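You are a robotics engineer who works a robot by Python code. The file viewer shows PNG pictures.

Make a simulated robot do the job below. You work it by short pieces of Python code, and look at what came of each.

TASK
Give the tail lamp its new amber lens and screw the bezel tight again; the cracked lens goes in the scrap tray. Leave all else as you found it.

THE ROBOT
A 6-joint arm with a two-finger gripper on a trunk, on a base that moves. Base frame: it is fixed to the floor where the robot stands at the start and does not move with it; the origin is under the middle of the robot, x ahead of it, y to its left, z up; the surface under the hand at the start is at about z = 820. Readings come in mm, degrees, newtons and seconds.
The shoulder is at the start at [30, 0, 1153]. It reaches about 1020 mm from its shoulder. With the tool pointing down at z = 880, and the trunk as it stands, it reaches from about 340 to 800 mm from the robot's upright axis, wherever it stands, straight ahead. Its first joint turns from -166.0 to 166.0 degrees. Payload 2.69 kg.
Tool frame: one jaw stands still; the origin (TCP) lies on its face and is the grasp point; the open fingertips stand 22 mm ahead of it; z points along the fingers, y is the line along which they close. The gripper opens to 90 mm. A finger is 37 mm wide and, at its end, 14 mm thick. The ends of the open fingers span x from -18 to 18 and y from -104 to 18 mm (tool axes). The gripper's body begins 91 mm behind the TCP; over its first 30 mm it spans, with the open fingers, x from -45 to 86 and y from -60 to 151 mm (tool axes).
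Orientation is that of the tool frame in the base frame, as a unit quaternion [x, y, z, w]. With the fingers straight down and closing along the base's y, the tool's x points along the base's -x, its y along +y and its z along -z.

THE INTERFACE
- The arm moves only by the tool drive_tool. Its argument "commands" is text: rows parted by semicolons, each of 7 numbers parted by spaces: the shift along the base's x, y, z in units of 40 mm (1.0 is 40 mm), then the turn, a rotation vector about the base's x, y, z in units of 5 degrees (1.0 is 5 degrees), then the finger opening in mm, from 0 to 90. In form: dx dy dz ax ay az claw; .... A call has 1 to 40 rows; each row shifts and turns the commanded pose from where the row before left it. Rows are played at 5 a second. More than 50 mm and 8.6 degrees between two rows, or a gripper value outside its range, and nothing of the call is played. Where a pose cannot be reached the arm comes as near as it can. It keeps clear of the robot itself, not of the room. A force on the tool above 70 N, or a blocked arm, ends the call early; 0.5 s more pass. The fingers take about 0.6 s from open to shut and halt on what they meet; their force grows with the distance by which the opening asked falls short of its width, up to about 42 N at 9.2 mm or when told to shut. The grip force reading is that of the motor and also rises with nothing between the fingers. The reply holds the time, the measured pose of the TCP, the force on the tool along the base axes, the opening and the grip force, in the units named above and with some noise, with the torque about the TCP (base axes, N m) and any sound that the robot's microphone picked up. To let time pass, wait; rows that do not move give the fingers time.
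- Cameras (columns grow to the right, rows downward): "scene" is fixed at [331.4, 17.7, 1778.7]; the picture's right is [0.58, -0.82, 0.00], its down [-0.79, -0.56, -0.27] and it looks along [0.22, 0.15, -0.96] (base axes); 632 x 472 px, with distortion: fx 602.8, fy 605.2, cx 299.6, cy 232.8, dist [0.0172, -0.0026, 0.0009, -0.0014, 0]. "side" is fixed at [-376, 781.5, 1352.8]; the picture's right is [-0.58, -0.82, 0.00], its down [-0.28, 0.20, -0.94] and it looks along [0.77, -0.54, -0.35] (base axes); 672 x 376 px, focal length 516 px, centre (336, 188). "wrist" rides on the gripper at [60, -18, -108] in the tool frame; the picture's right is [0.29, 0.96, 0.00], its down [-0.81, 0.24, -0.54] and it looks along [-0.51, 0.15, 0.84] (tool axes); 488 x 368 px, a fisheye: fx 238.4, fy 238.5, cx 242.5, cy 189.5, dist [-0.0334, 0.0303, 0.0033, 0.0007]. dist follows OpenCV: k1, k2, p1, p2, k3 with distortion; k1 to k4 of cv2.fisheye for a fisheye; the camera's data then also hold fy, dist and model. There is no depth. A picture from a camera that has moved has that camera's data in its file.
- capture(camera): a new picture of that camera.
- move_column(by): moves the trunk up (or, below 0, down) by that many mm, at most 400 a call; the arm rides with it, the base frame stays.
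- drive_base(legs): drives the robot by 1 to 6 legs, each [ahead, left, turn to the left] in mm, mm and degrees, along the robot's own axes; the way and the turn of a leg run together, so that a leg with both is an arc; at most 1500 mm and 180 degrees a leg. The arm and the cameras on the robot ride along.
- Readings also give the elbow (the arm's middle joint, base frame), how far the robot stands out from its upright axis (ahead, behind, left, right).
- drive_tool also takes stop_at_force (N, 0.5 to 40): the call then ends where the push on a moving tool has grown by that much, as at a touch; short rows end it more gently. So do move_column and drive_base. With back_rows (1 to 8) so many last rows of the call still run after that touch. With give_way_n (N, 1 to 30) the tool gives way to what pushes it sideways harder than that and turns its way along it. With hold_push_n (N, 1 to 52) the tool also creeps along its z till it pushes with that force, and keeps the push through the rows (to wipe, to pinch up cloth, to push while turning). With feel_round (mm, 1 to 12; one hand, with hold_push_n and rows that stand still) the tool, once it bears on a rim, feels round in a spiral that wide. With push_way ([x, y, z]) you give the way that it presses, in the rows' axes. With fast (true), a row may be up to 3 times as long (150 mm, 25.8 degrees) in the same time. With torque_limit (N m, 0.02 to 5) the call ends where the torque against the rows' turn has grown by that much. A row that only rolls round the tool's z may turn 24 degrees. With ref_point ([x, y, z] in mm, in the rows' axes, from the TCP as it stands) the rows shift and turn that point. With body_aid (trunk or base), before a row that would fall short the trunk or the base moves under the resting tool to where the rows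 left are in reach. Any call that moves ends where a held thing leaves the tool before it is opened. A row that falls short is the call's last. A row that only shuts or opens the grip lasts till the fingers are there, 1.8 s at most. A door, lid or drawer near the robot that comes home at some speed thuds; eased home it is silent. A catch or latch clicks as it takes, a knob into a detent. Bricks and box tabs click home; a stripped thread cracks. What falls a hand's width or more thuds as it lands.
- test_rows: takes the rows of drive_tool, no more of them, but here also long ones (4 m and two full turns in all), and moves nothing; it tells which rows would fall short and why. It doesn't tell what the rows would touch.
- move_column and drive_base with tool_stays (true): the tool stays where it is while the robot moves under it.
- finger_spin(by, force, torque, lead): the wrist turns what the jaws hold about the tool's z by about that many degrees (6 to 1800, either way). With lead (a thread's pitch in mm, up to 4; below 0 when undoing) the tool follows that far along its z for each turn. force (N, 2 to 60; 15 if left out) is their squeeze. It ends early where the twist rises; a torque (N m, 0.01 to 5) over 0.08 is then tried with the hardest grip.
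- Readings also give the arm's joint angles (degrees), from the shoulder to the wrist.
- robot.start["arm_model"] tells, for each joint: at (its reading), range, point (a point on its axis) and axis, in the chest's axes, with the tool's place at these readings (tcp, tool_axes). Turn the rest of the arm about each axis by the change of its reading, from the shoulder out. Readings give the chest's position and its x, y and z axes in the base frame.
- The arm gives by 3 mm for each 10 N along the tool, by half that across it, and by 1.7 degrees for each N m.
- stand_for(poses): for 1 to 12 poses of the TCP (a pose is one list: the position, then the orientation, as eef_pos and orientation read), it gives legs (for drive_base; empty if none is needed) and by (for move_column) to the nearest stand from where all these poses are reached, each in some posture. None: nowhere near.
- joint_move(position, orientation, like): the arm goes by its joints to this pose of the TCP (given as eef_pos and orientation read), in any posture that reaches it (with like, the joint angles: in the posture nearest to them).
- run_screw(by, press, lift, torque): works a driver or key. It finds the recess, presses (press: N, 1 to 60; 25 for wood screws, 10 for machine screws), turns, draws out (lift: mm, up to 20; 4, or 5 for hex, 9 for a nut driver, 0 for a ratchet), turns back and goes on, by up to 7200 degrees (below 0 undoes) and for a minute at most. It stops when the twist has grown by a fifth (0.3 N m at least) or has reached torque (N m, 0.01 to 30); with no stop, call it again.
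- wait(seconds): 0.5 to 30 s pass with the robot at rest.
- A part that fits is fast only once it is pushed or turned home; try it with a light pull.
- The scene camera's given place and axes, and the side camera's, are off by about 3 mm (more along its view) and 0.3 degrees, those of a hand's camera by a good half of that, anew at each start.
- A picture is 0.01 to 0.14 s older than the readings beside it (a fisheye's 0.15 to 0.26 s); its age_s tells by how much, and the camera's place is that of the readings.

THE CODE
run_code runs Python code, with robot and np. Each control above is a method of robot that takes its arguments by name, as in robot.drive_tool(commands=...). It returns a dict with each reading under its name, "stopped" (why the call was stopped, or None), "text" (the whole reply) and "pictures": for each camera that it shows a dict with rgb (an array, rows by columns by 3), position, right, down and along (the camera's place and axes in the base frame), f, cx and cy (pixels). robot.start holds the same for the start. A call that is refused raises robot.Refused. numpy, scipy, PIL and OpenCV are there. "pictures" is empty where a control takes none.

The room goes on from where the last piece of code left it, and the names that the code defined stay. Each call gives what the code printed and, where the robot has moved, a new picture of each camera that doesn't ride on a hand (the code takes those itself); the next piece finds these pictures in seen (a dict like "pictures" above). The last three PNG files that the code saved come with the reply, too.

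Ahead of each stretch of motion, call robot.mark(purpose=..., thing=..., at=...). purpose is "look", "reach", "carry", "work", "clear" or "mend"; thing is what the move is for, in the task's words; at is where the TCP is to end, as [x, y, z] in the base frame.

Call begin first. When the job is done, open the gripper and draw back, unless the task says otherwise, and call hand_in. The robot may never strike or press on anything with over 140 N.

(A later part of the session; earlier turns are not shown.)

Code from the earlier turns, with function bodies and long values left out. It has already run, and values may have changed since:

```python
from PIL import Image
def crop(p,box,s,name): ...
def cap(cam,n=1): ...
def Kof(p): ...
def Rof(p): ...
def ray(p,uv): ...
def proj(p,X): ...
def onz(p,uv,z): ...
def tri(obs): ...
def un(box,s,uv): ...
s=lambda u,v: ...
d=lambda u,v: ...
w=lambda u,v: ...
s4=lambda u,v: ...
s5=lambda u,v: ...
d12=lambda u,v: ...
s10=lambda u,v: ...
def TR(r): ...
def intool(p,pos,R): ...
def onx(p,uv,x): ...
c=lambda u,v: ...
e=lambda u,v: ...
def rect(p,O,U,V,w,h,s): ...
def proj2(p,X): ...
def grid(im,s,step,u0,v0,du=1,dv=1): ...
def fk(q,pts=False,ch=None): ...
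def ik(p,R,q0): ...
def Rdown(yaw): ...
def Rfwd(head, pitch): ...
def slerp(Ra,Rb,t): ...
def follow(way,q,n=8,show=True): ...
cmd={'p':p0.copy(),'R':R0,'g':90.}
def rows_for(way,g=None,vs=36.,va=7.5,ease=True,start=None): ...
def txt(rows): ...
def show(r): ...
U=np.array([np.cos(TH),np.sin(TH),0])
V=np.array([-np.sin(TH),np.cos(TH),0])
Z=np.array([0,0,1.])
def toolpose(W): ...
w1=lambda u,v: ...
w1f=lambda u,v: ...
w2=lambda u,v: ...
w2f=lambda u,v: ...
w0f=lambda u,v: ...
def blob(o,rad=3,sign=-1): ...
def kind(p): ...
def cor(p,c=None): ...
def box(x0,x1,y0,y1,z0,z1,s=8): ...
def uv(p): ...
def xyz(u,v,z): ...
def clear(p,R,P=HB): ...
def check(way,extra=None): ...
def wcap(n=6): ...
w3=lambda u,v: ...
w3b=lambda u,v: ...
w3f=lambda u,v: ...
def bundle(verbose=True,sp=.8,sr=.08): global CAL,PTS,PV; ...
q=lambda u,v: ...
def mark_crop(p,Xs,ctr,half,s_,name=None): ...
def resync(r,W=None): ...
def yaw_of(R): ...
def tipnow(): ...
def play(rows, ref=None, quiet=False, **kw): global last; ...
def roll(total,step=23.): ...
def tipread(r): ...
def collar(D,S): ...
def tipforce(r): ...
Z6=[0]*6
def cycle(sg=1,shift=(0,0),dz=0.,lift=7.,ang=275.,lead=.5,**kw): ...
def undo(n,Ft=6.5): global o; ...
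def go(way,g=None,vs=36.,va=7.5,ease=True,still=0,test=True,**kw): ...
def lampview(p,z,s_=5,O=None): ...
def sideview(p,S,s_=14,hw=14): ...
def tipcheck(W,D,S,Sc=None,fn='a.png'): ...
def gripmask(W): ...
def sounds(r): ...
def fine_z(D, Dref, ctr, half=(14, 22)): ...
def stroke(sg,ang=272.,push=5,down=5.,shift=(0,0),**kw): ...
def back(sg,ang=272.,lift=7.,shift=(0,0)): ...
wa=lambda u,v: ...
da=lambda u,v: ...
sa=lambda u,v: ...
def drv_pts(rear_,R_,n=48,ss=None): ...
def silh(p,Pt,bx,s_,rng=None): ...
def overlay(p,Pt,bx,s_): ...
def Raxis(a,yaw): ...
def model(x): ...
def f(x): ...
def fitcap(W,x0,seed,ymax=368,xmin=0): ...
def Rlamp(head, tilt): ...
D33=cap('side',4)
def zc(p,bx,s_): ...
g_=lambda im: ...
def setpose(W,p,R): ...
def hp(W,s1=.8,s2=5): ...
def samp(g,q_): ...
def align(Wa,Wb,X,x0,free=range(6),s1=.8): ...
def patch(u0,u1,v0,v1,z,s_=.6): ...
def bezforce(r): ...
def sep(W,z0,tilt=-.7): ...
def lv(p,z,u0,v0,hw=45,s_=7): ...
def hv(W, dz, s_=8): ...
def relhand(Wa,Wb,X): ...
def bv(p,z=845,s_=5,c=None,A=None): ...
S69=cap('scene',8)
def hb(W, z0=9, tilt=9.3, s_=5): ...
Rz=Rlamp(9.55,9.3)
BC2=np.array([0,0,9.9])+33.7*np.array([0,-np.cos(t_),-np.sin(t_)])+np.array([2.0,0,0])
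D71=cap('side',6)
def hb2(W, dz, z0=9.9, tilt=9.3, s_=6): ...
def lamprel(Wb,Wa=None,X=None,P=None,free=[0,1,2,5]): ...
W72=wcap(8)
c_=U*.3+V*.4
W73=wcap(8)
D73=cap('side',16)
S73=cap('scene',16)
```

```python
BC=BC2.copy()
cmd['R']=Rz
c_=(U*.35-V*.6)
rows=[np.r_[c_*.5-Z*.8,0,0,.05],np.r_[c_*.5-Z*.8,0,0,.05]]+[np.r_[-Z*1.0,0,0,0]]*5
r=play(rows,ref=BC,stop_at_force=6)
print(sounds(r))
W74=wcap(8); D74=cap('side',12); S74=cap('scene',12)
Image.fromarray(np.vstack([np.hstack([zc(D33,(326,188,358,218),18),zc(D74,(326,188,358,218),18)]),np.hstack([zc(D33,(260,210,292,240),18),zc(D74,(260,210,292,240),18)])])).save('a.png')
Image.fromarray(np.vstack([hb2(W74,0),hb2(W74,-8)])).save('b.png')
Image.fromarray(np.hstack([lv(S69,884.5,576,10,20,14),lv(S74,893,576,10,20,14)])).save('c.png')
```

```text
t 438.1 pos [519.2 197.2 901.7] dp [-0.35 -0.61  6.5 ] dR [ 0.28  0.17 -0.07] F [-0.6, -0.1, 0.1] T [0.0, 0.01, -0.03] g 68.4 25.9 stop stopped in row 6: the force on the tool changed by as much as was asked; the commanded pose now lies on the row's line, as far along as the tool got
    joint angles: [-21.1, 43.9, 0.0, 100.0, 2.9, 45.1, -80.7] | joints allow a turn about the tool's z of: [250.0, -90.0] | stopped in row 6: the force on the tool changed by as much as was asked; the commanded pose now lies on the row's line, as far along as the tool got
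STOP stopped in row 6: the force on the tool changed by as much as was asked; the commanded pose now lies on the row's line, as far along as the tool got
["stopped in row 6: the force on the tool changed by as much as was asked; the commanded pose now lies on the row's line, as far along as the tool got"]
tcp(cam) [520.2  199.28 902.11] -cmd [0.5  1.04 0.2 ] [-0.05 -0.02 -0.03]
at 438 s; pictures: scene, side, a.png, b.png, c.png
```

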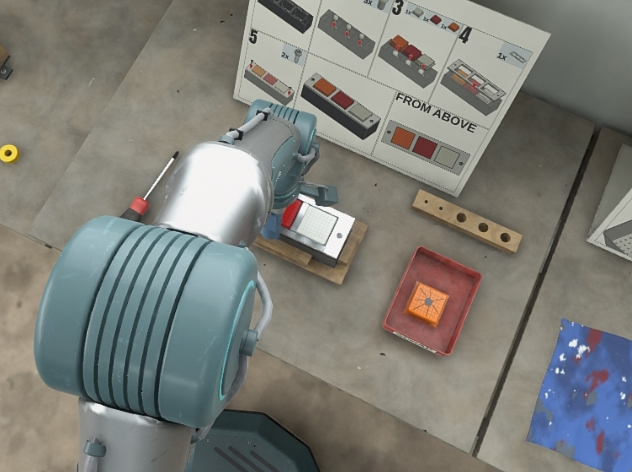

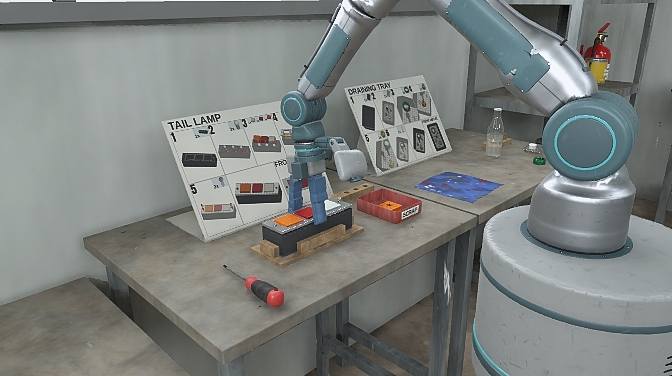

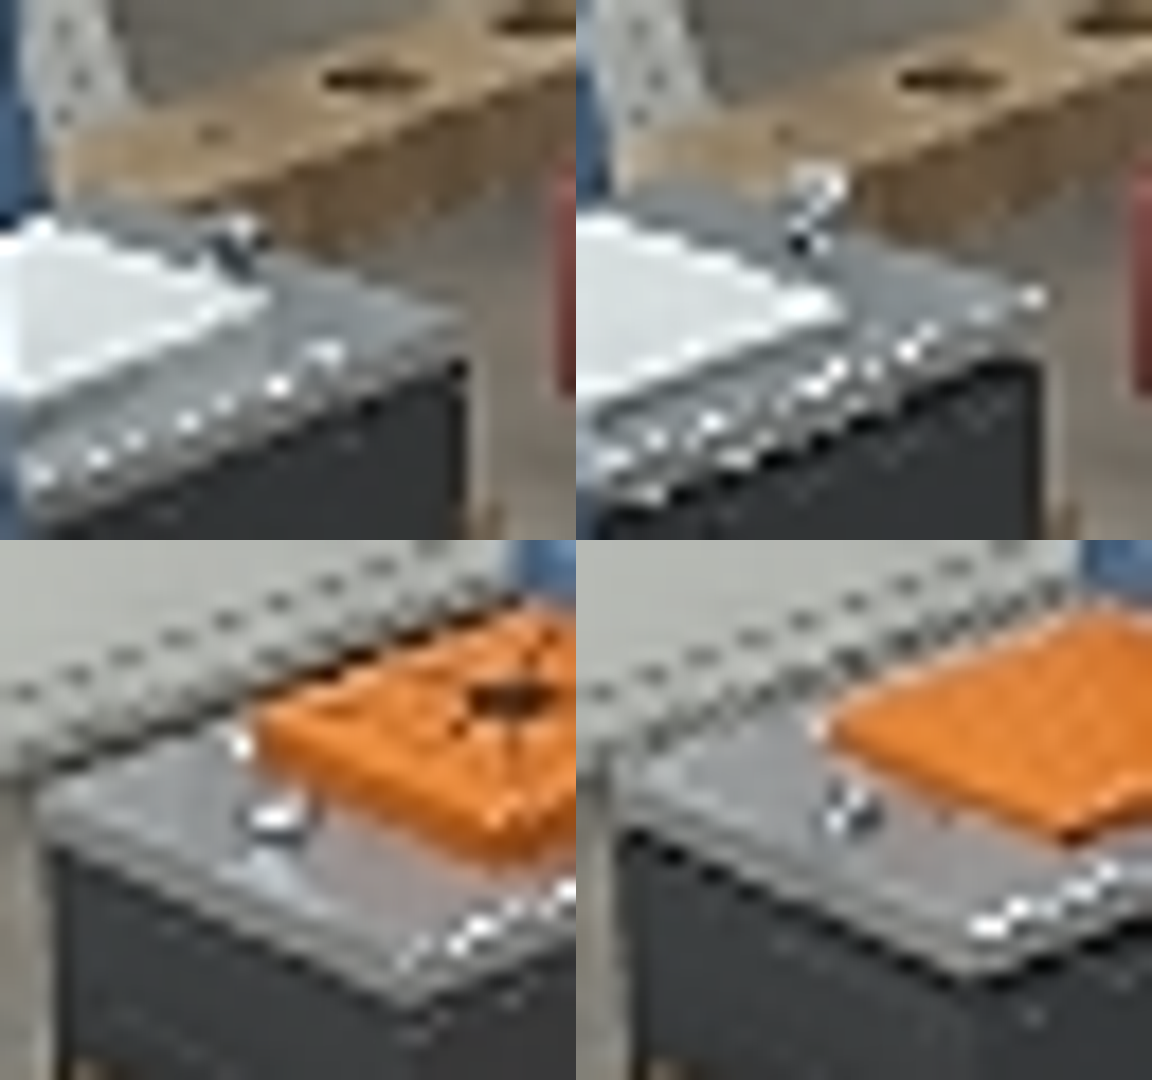

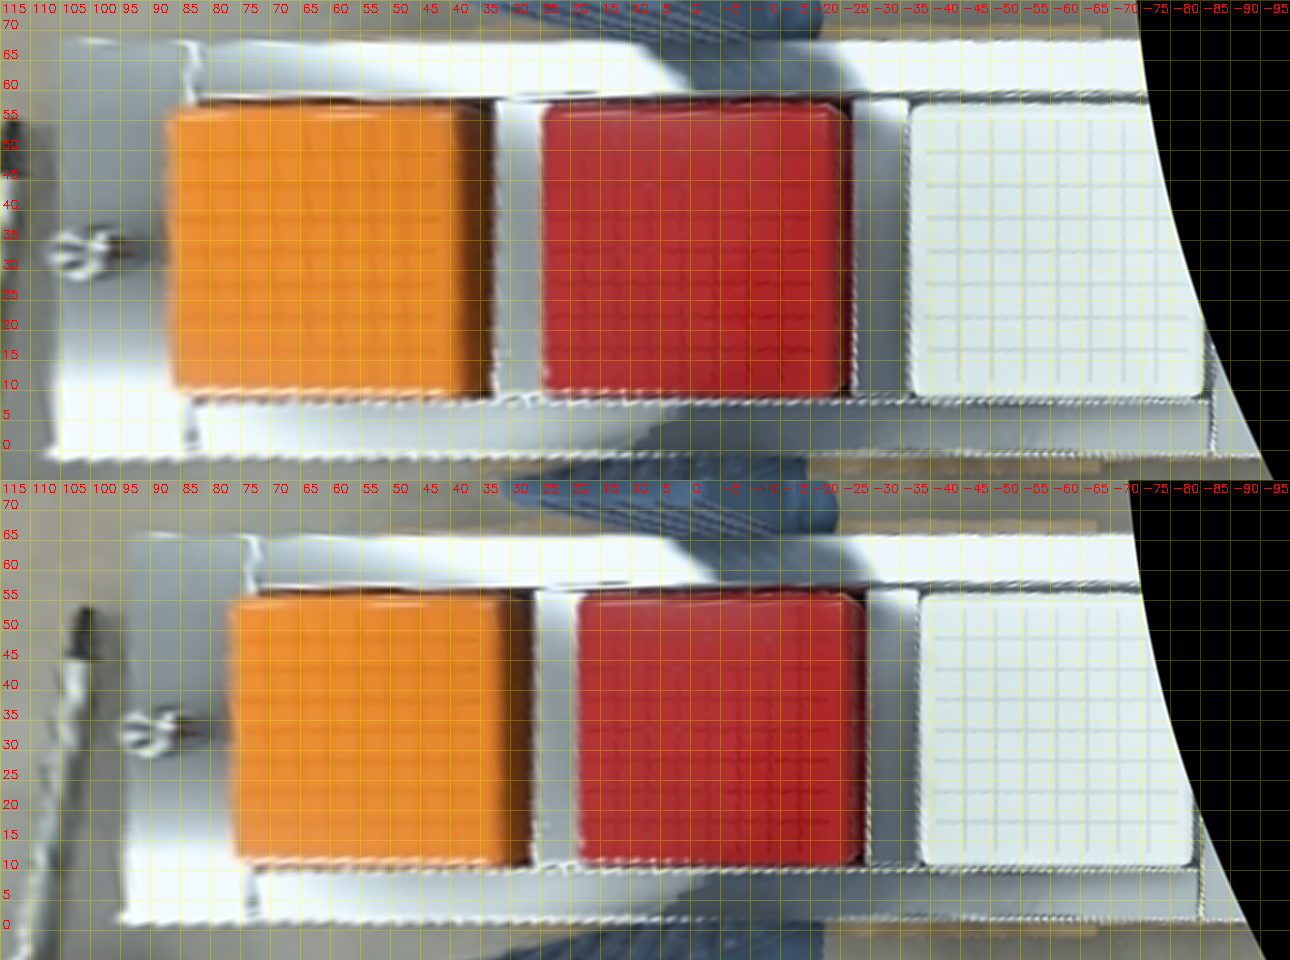

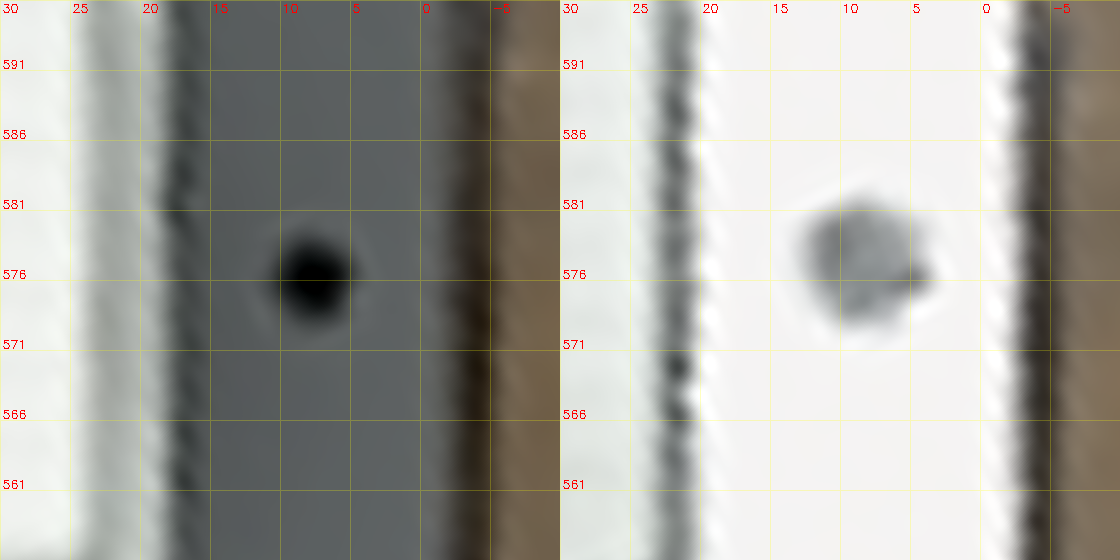

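```python
cmd['g']=66.5
r=play([Z6,Z6]+[np.r_[-Z*1.0,0,0,0]]*4+[Z6]*3,ref=BC)
print(bezforce(r))
W75=wcap(8); D75=cap('side',12); S75=cap('scene',12)
def bezpics(W,D,S):
    Image.fromarray(np.vstack([np.hstack([zc(D33,(326,188,358,218),18),zc(D,(326,188,358,218),18)]),np.hstack([zc(D33,(260,210,292,240),18),zc(D,(260,210,292,240),18)])])).save('a.png')
    Image.fromarray(np.vstack([hb2(W,0),hb2(W,-8)])).save('b.png')
    Image.fromarray(np.hstack([lv(S69,884.5,576,10,20,14),lv(S,893,576,10,20,14)])).save('c.png')
bezpics(W75,D75,S75)
```

```text
t 440.1 pos [519.1 197.9 898.5] dp [-0.6  -0.34  0.6 ] dR [-0.09 -0.32  0.05] F [-4.3, 1.1, 6.4] T [-0.06, -0.21, 0.03] g 69.3 13.6 stop None
    mean force: [-4.4, 0.51, 6.14] | joint angles: [-21.1, 44.3, 0.0, 99.9, 2.8, 44.6, -80.6] | joints allow a turn about the tool's z of: [250.0, -90.0]
(array([-4.25,  1.24,  6.14]), array([-0.09, -0.04, -0.  ]))
tcp(cam) [519.69 196.97 900.58] -cmd [-0.01 -1.27  2.68] [-0.07 -0.28  0.05]
at 440 s; pictures: scene, side, a.png, b.png, c.png
```

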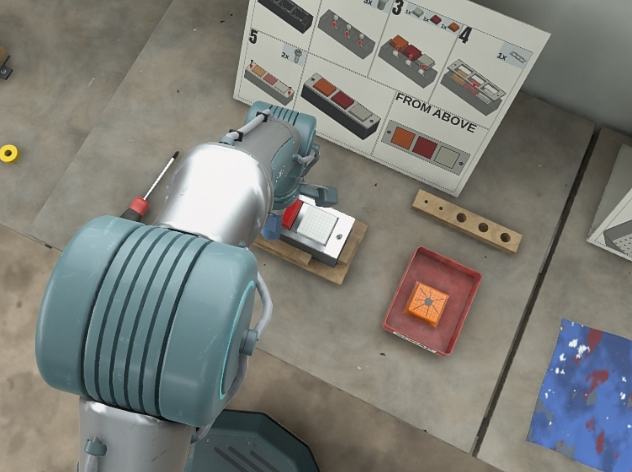

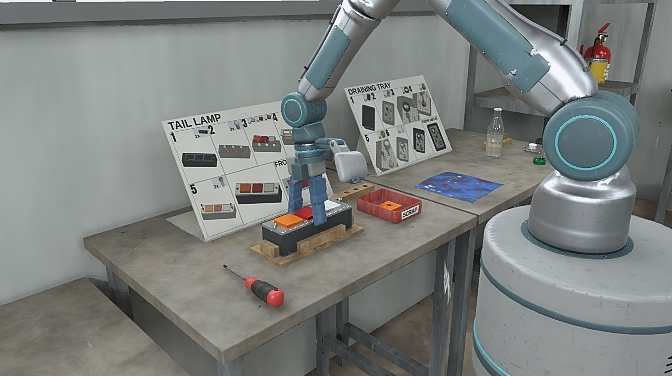

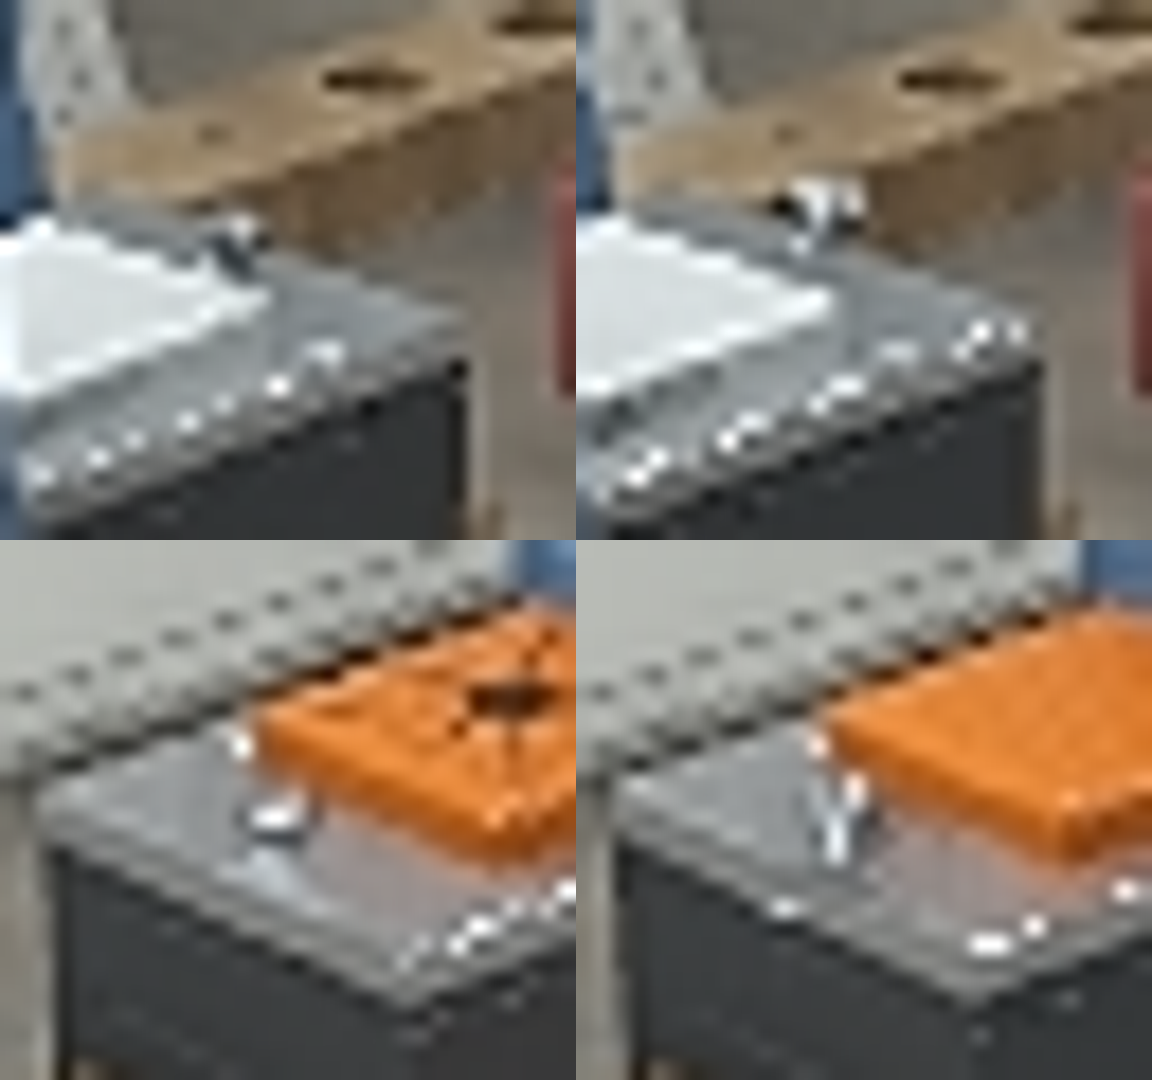

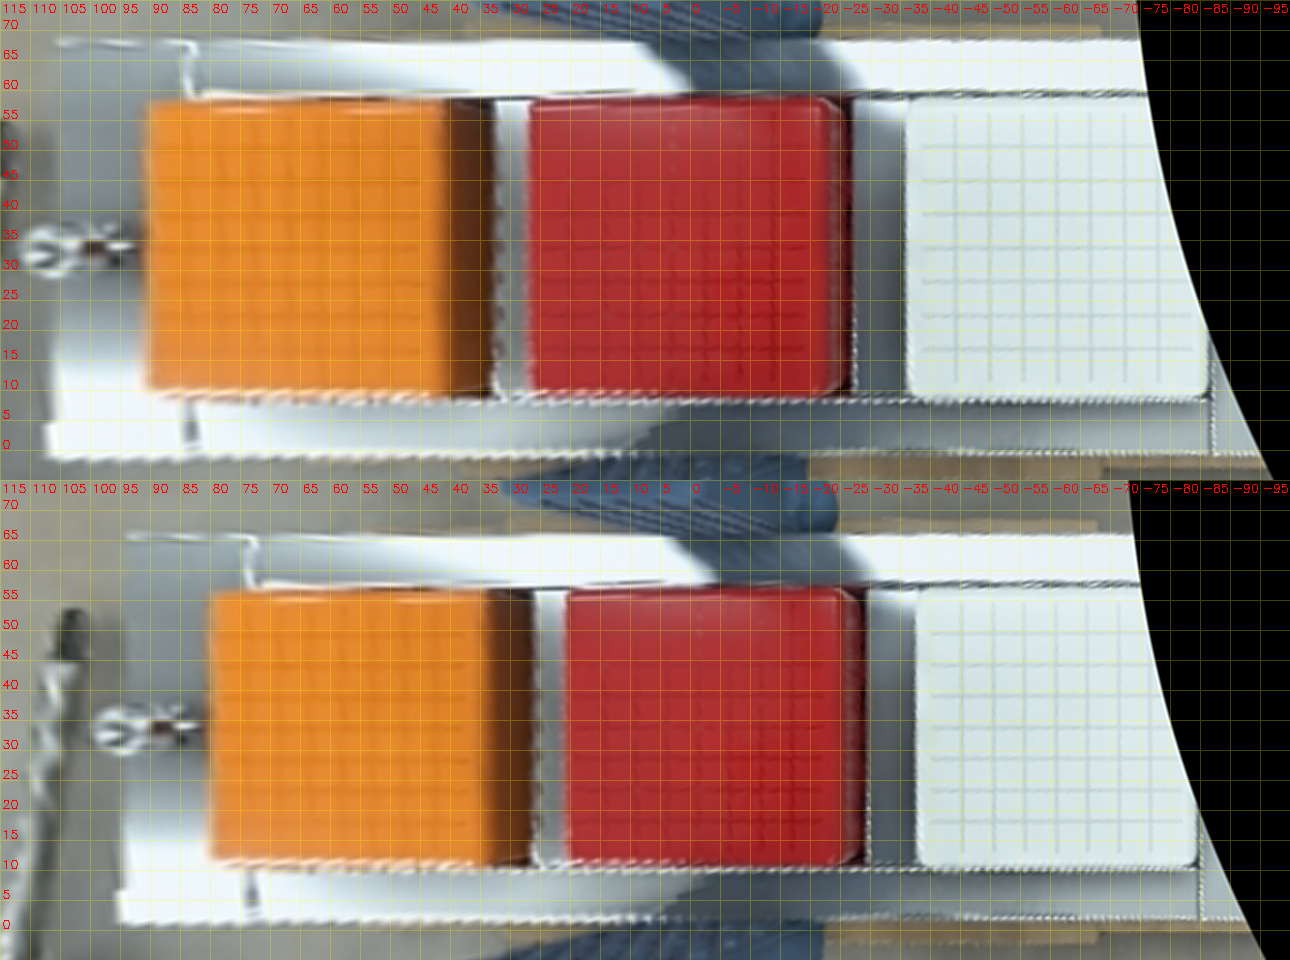

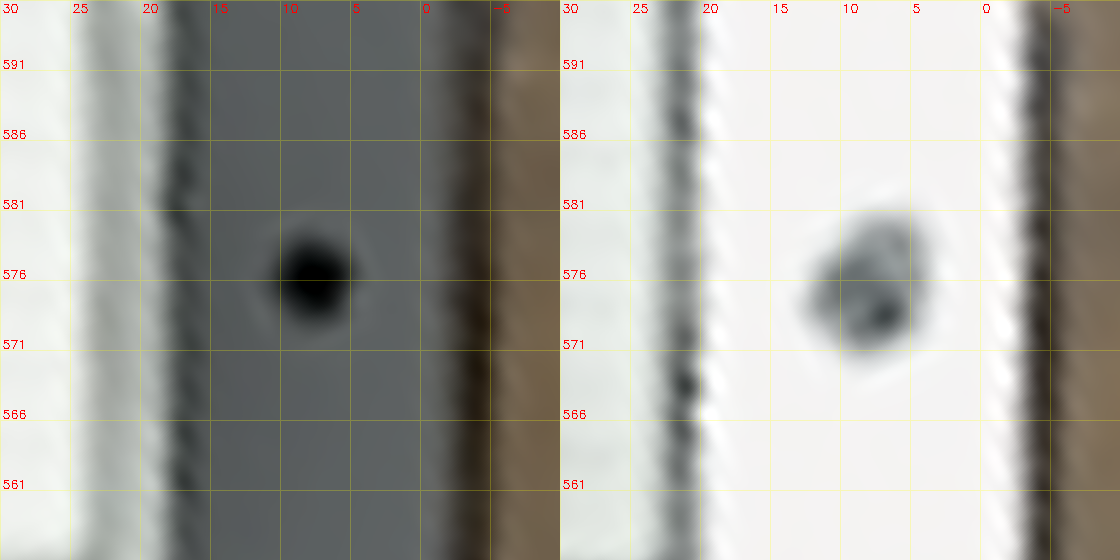

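```python
LS_=BC+np.array([-98.4,0,0])
def jig(du,dv,dz=0,n=2,dU=0):
    return [np.r_[(V*dv+Z*dz+U*dU)/n,0,0,np.degrees(du/197)/n]]*n
robot.mark(purpose="work",thing="bezel",at=cmd['p'].round().tolist())
r=play(jig(0,0,1.3,1,-.5)+jig(1.1,-.7)+[Z6]*3,ref=LS_)
print(bezforce(r),sounds(r))
W76=wcap(8); D76=cap('side',12); S76=cap('scene',12); bezpics(W76,D76,S76)
```

```text
t 441.4 pos [519.1 197.5 898.3] dp [-0.78  0.12 -0.9 ] dR [-0.07 -0.32 -0.11] F [-1.2, 0.7, 3.0] T [0.1, -0.15, -0.18] g 69.3 13.9 stop None
    mean force: [-1.53, 1.94, 3.59] | joint angles: [-21.1, 44.1, 0.0, 100.2, 2.7, 44.3, -80.8] | joints allow a turn about the tool's z of: [250.0, -90.0]
(array([-1.18,  2.17,  3.59]), array([ 0.06, -0.06, -0.25])) []
tcp(cam) [518.78 198.17 898.8 ] -cmd [-1.1   0.79 -0.41] [ 0.01 -0.48 -0.09]
at 441 s; pictures: scene, side, a.png, b.png, c.png
```

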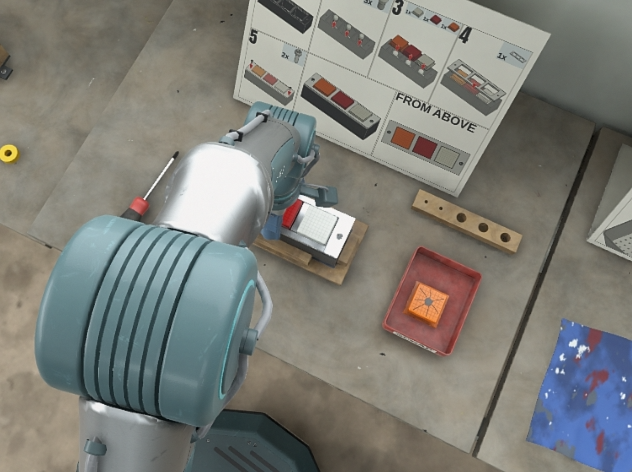

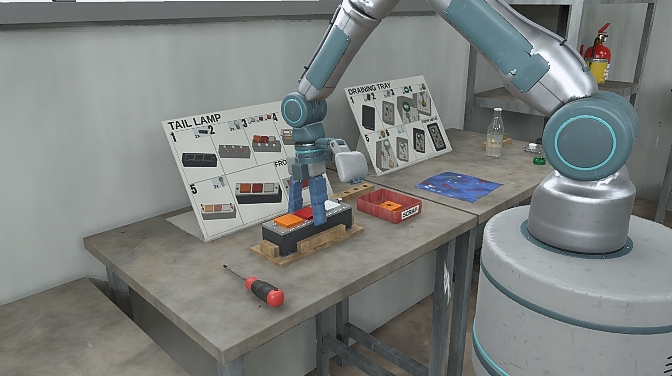

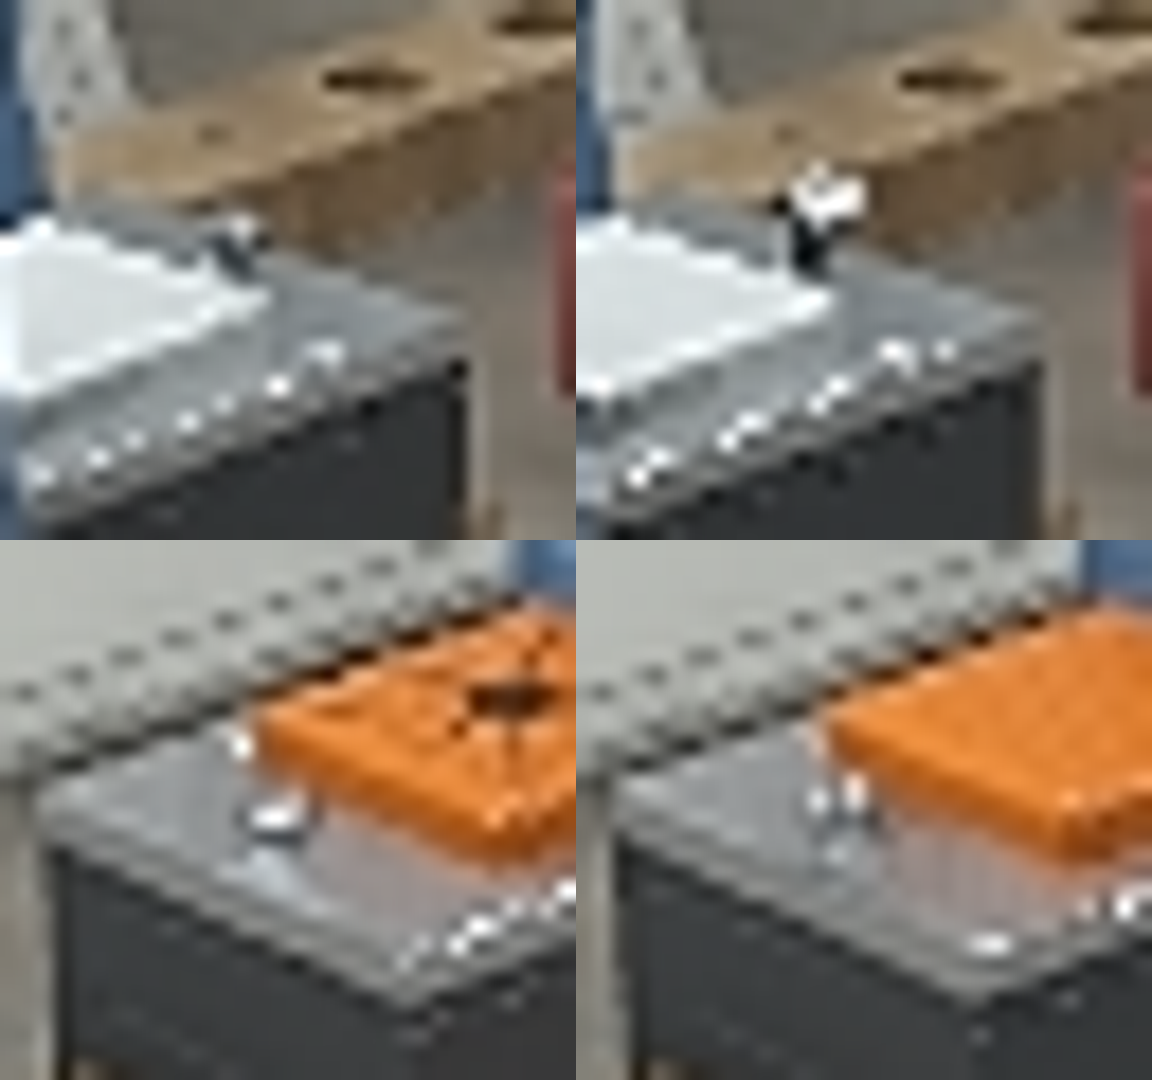

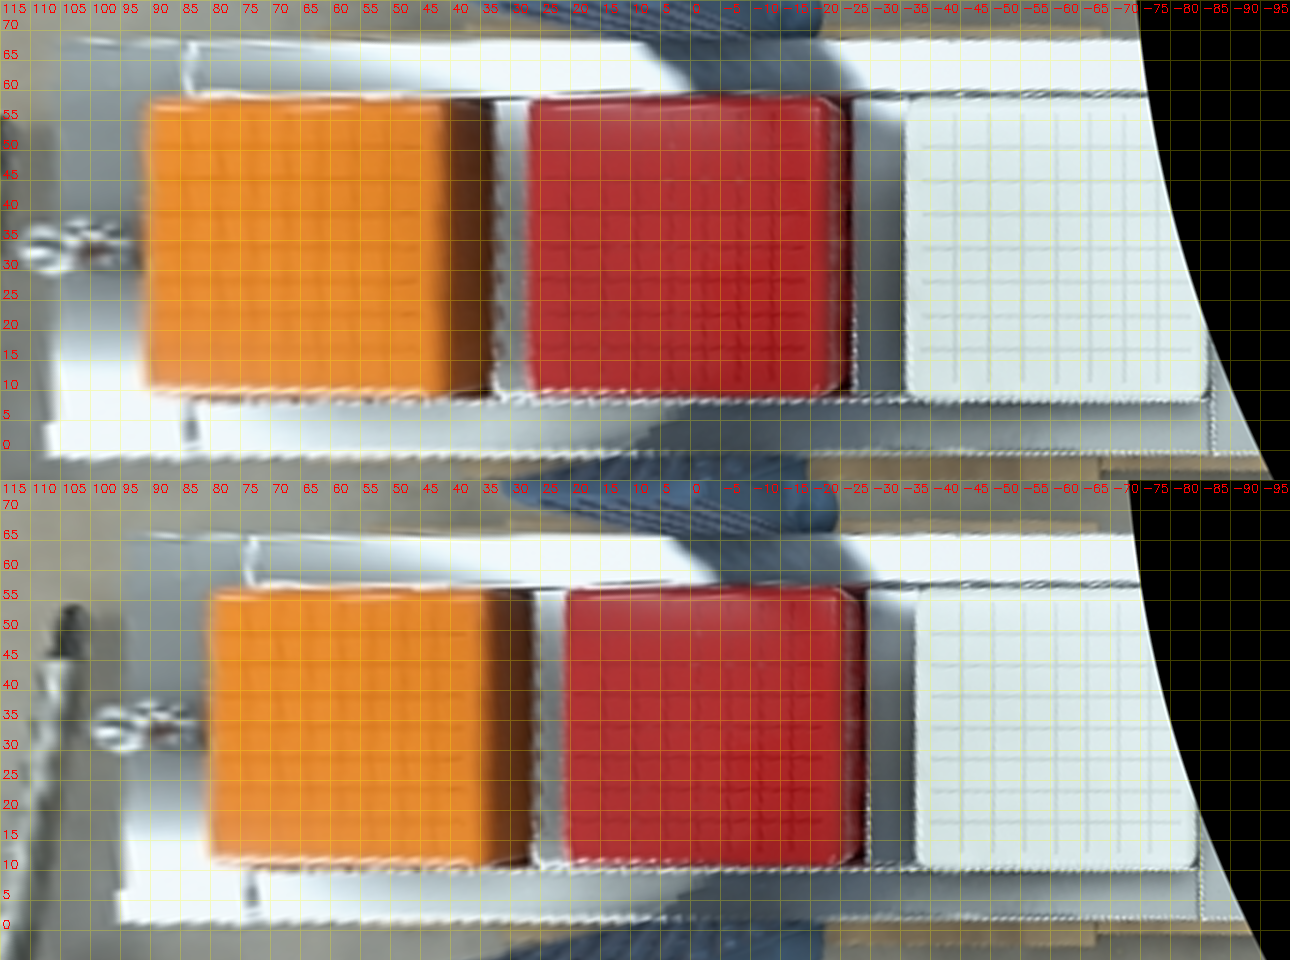

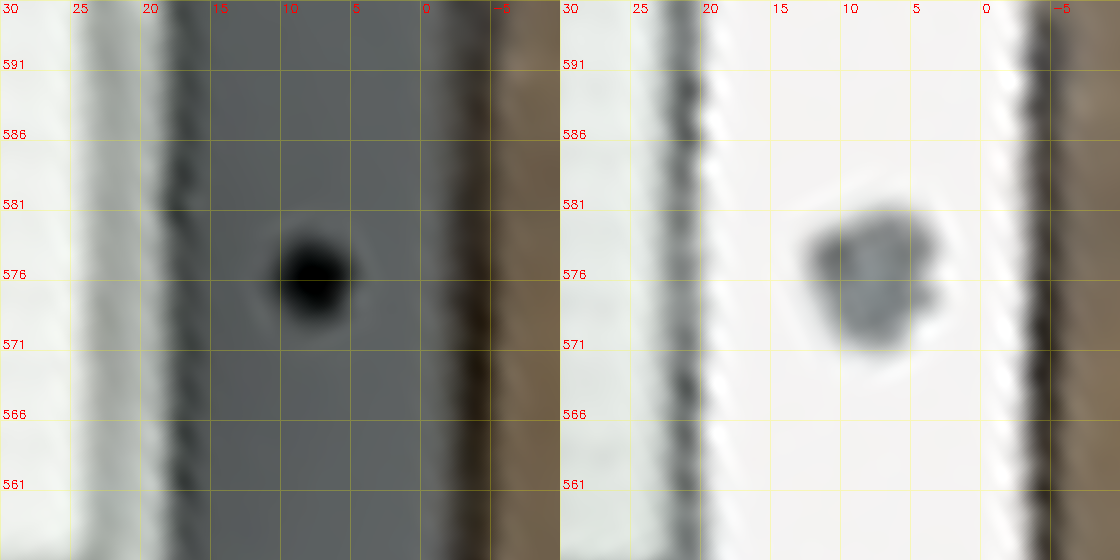

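```python
r=play(jig(0,0,1.7,2)+[Z6]*3,ref=LS_)
print(bezforce(r),sounds(r))
W77=wcap(8); D77=cap('side',12); S77=cap('scene',12); bezpics(W77,D77,S77)
```

```text
t 442.6 pos [519.3 196.9 899. ] dp [-0.58 -0.48 -1.9 ] dR [-0.16 -0.08  0.06] F [-1.0, -0.8, -1.8] T [0.02, 0.06, -0.02] g 69.3 14.0 stop None
    mean force: [-0.53, 0.4, -0.98] | joint angles: [-21.1, 44.2, 0.0, 100.0, 2.6, 44.8, -80.9] | joints allow a turn about the tool's z of: [250.0, -90.0]
(array([-0.46,  0.48, -0.98]), array([ 0.02,  0.02, -0.03])) []
tcp(cam) [520.05 198.06 898.84] -cmd [ 0.16  0.68 -2.06] [-0.07 -0.07  0.13]
at 443 s; pictures: scene, side, a.png, b.png, c.png
```

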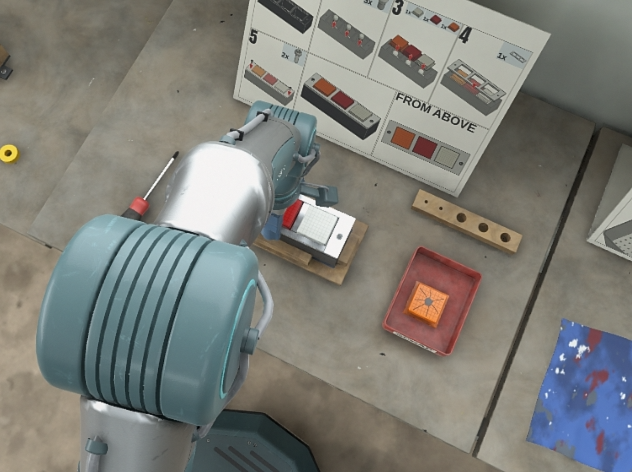

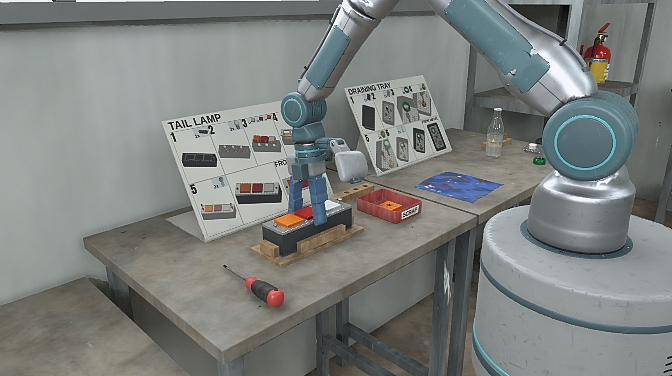

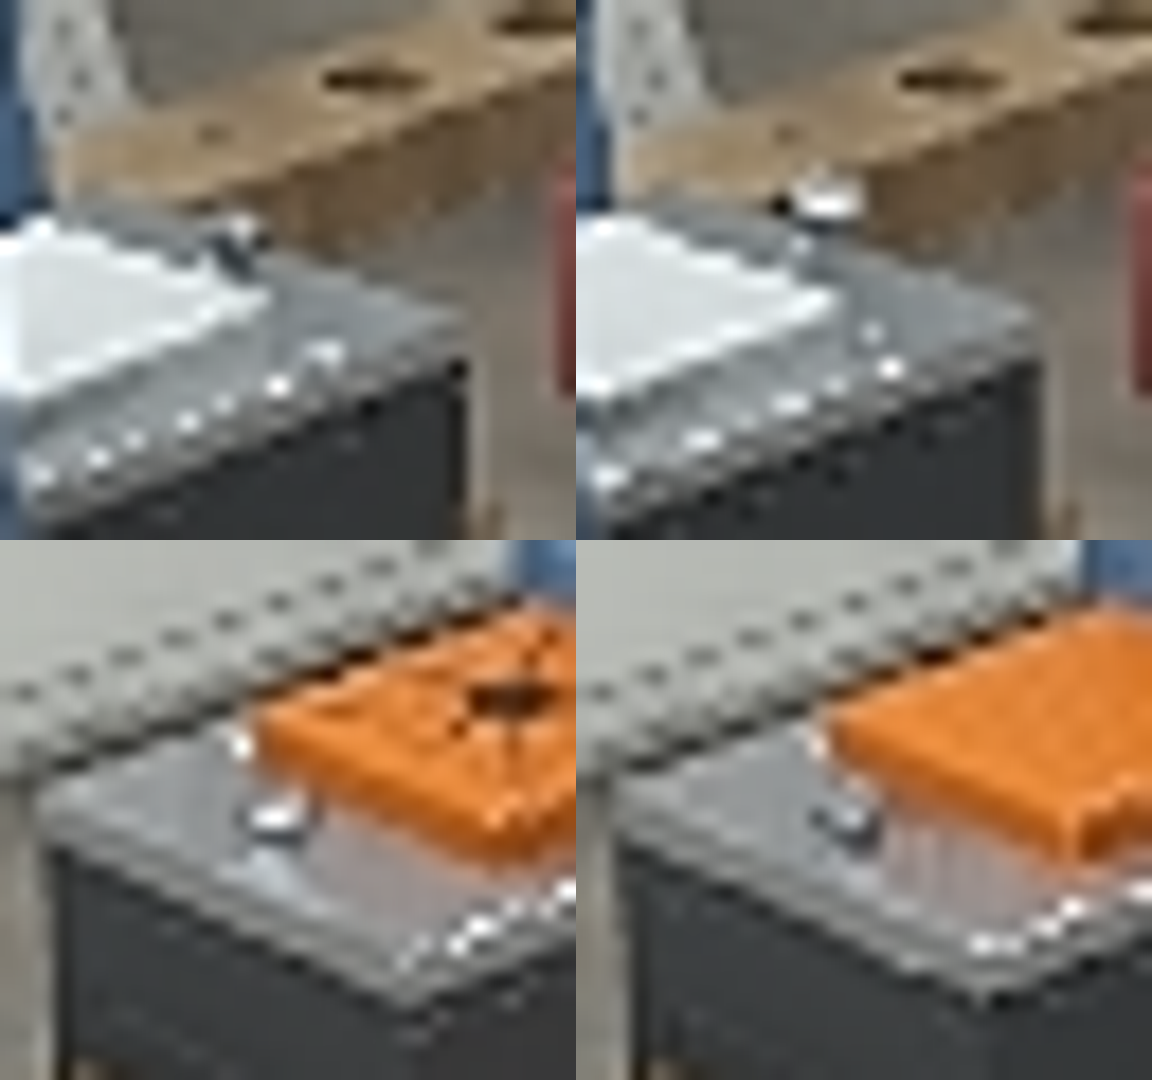

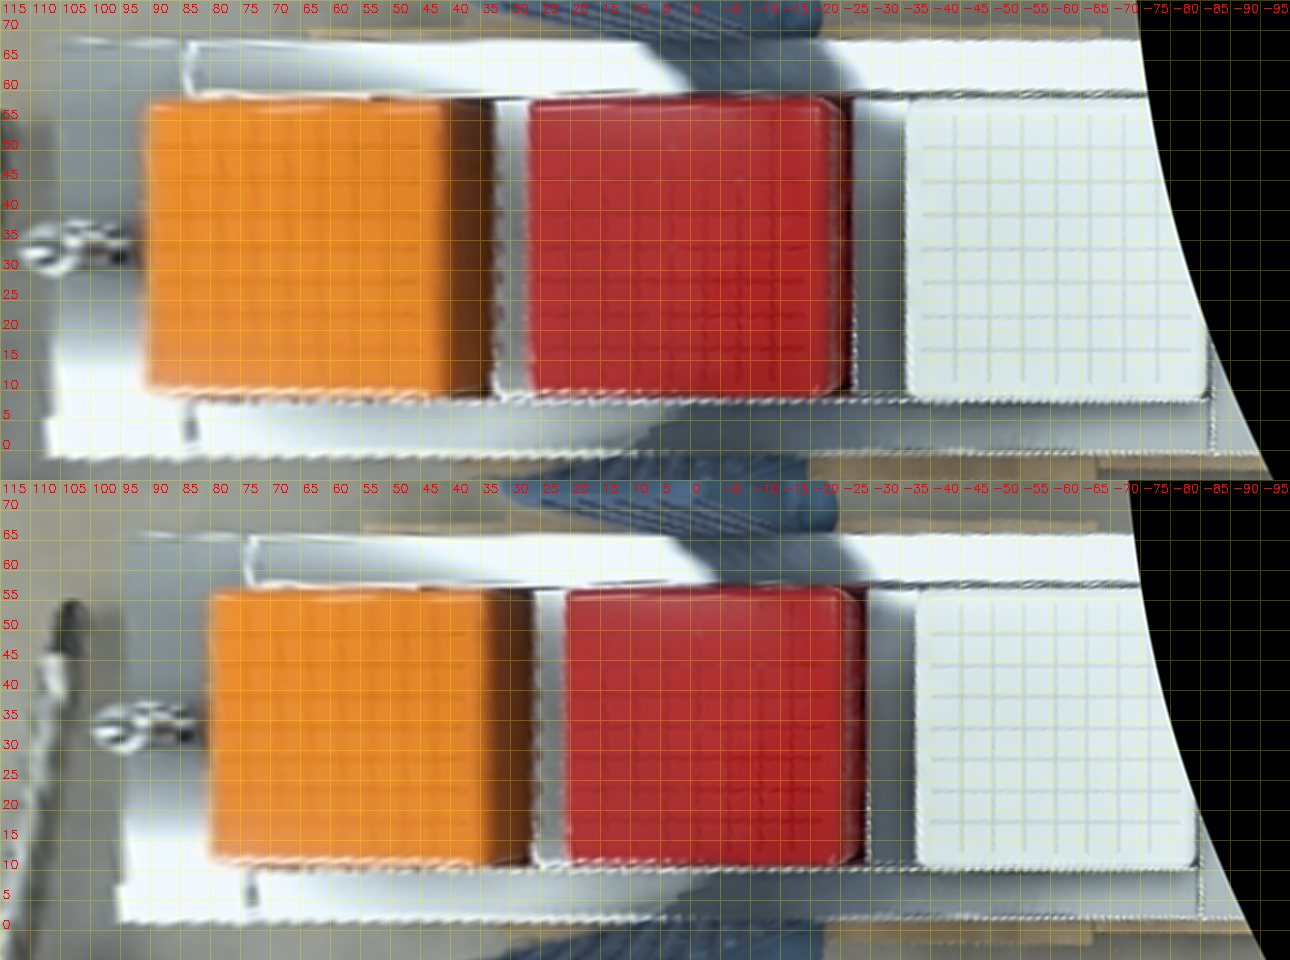

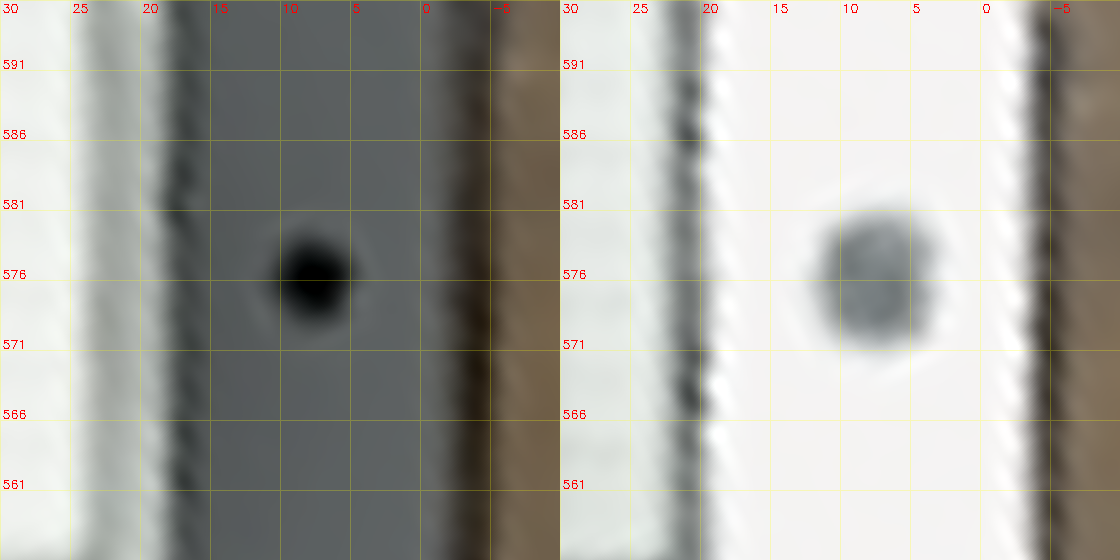

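```python
def tiltrow(dzr,dz=0,dv=0,du=0,n=4):
    # raise right end by dzr (about left screw)
    return [np.r_[(V*dv+Z*dz)/n,(-U*np.degrees(dzr/197)+Z*np.degrees(du/197))/n]]*n
r=play(tiltrow(2.5,1.0,0.3,-.5,3)+tiltrow(2.0,0,1.4,-.3,3)+[Z6]*2,ref=LS_,stop_at_force=3.2)
print(bezforce(r),sounds(r))
W78=wcap(8); D78=cap('side',12); S78=cap('scene',12); bezpics(W78,D78,S78)
```

```text
t 444.6 pos [519.9 199.7 903.2] dp [ 0.75  0.34 -0.9 ] dR [-0.17  0.03  0.23] F [-0.2, -1.3, -0.3] T [-0.01, 0.01, -0.03] g 69.3 14.1 stop stopped in row 7: the force on the tool changed by as much as was asked; the commanded pose now lies on the row's line, as far along as the tool got
    joint angles: [-21.9, 43.9, 0.0, 99.7, 1.0, 45.8, -78.6] | joints allow a turn about the tool's z of: [250.0, -90.0] | stopped in row 7: the force on the tool changed by as much as was asked; the commanded pose now lies on the row's line, as far along as the tool got
STOP stopped in row 7: the force on the tool changed by as much as was asked; the commanded pose now lies on the row's line, as far along as the tool got
(array([-0.42, -1.25, -0.3 ]), array([ 0.  , -0.  ,  0.01])) ["stopped in row 7: the force on the tool changed by as much as was asked; the commanded pose now lies on the row's line, as far along as the tool got"]
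tcp(cam) [519.29 199.02 904.64] -cmd [-0.31 -0.34  0.72] [-0.   -0.03 -0.06]
at 445 s; pictures: scene, side, a.png, b.png, c.png
```

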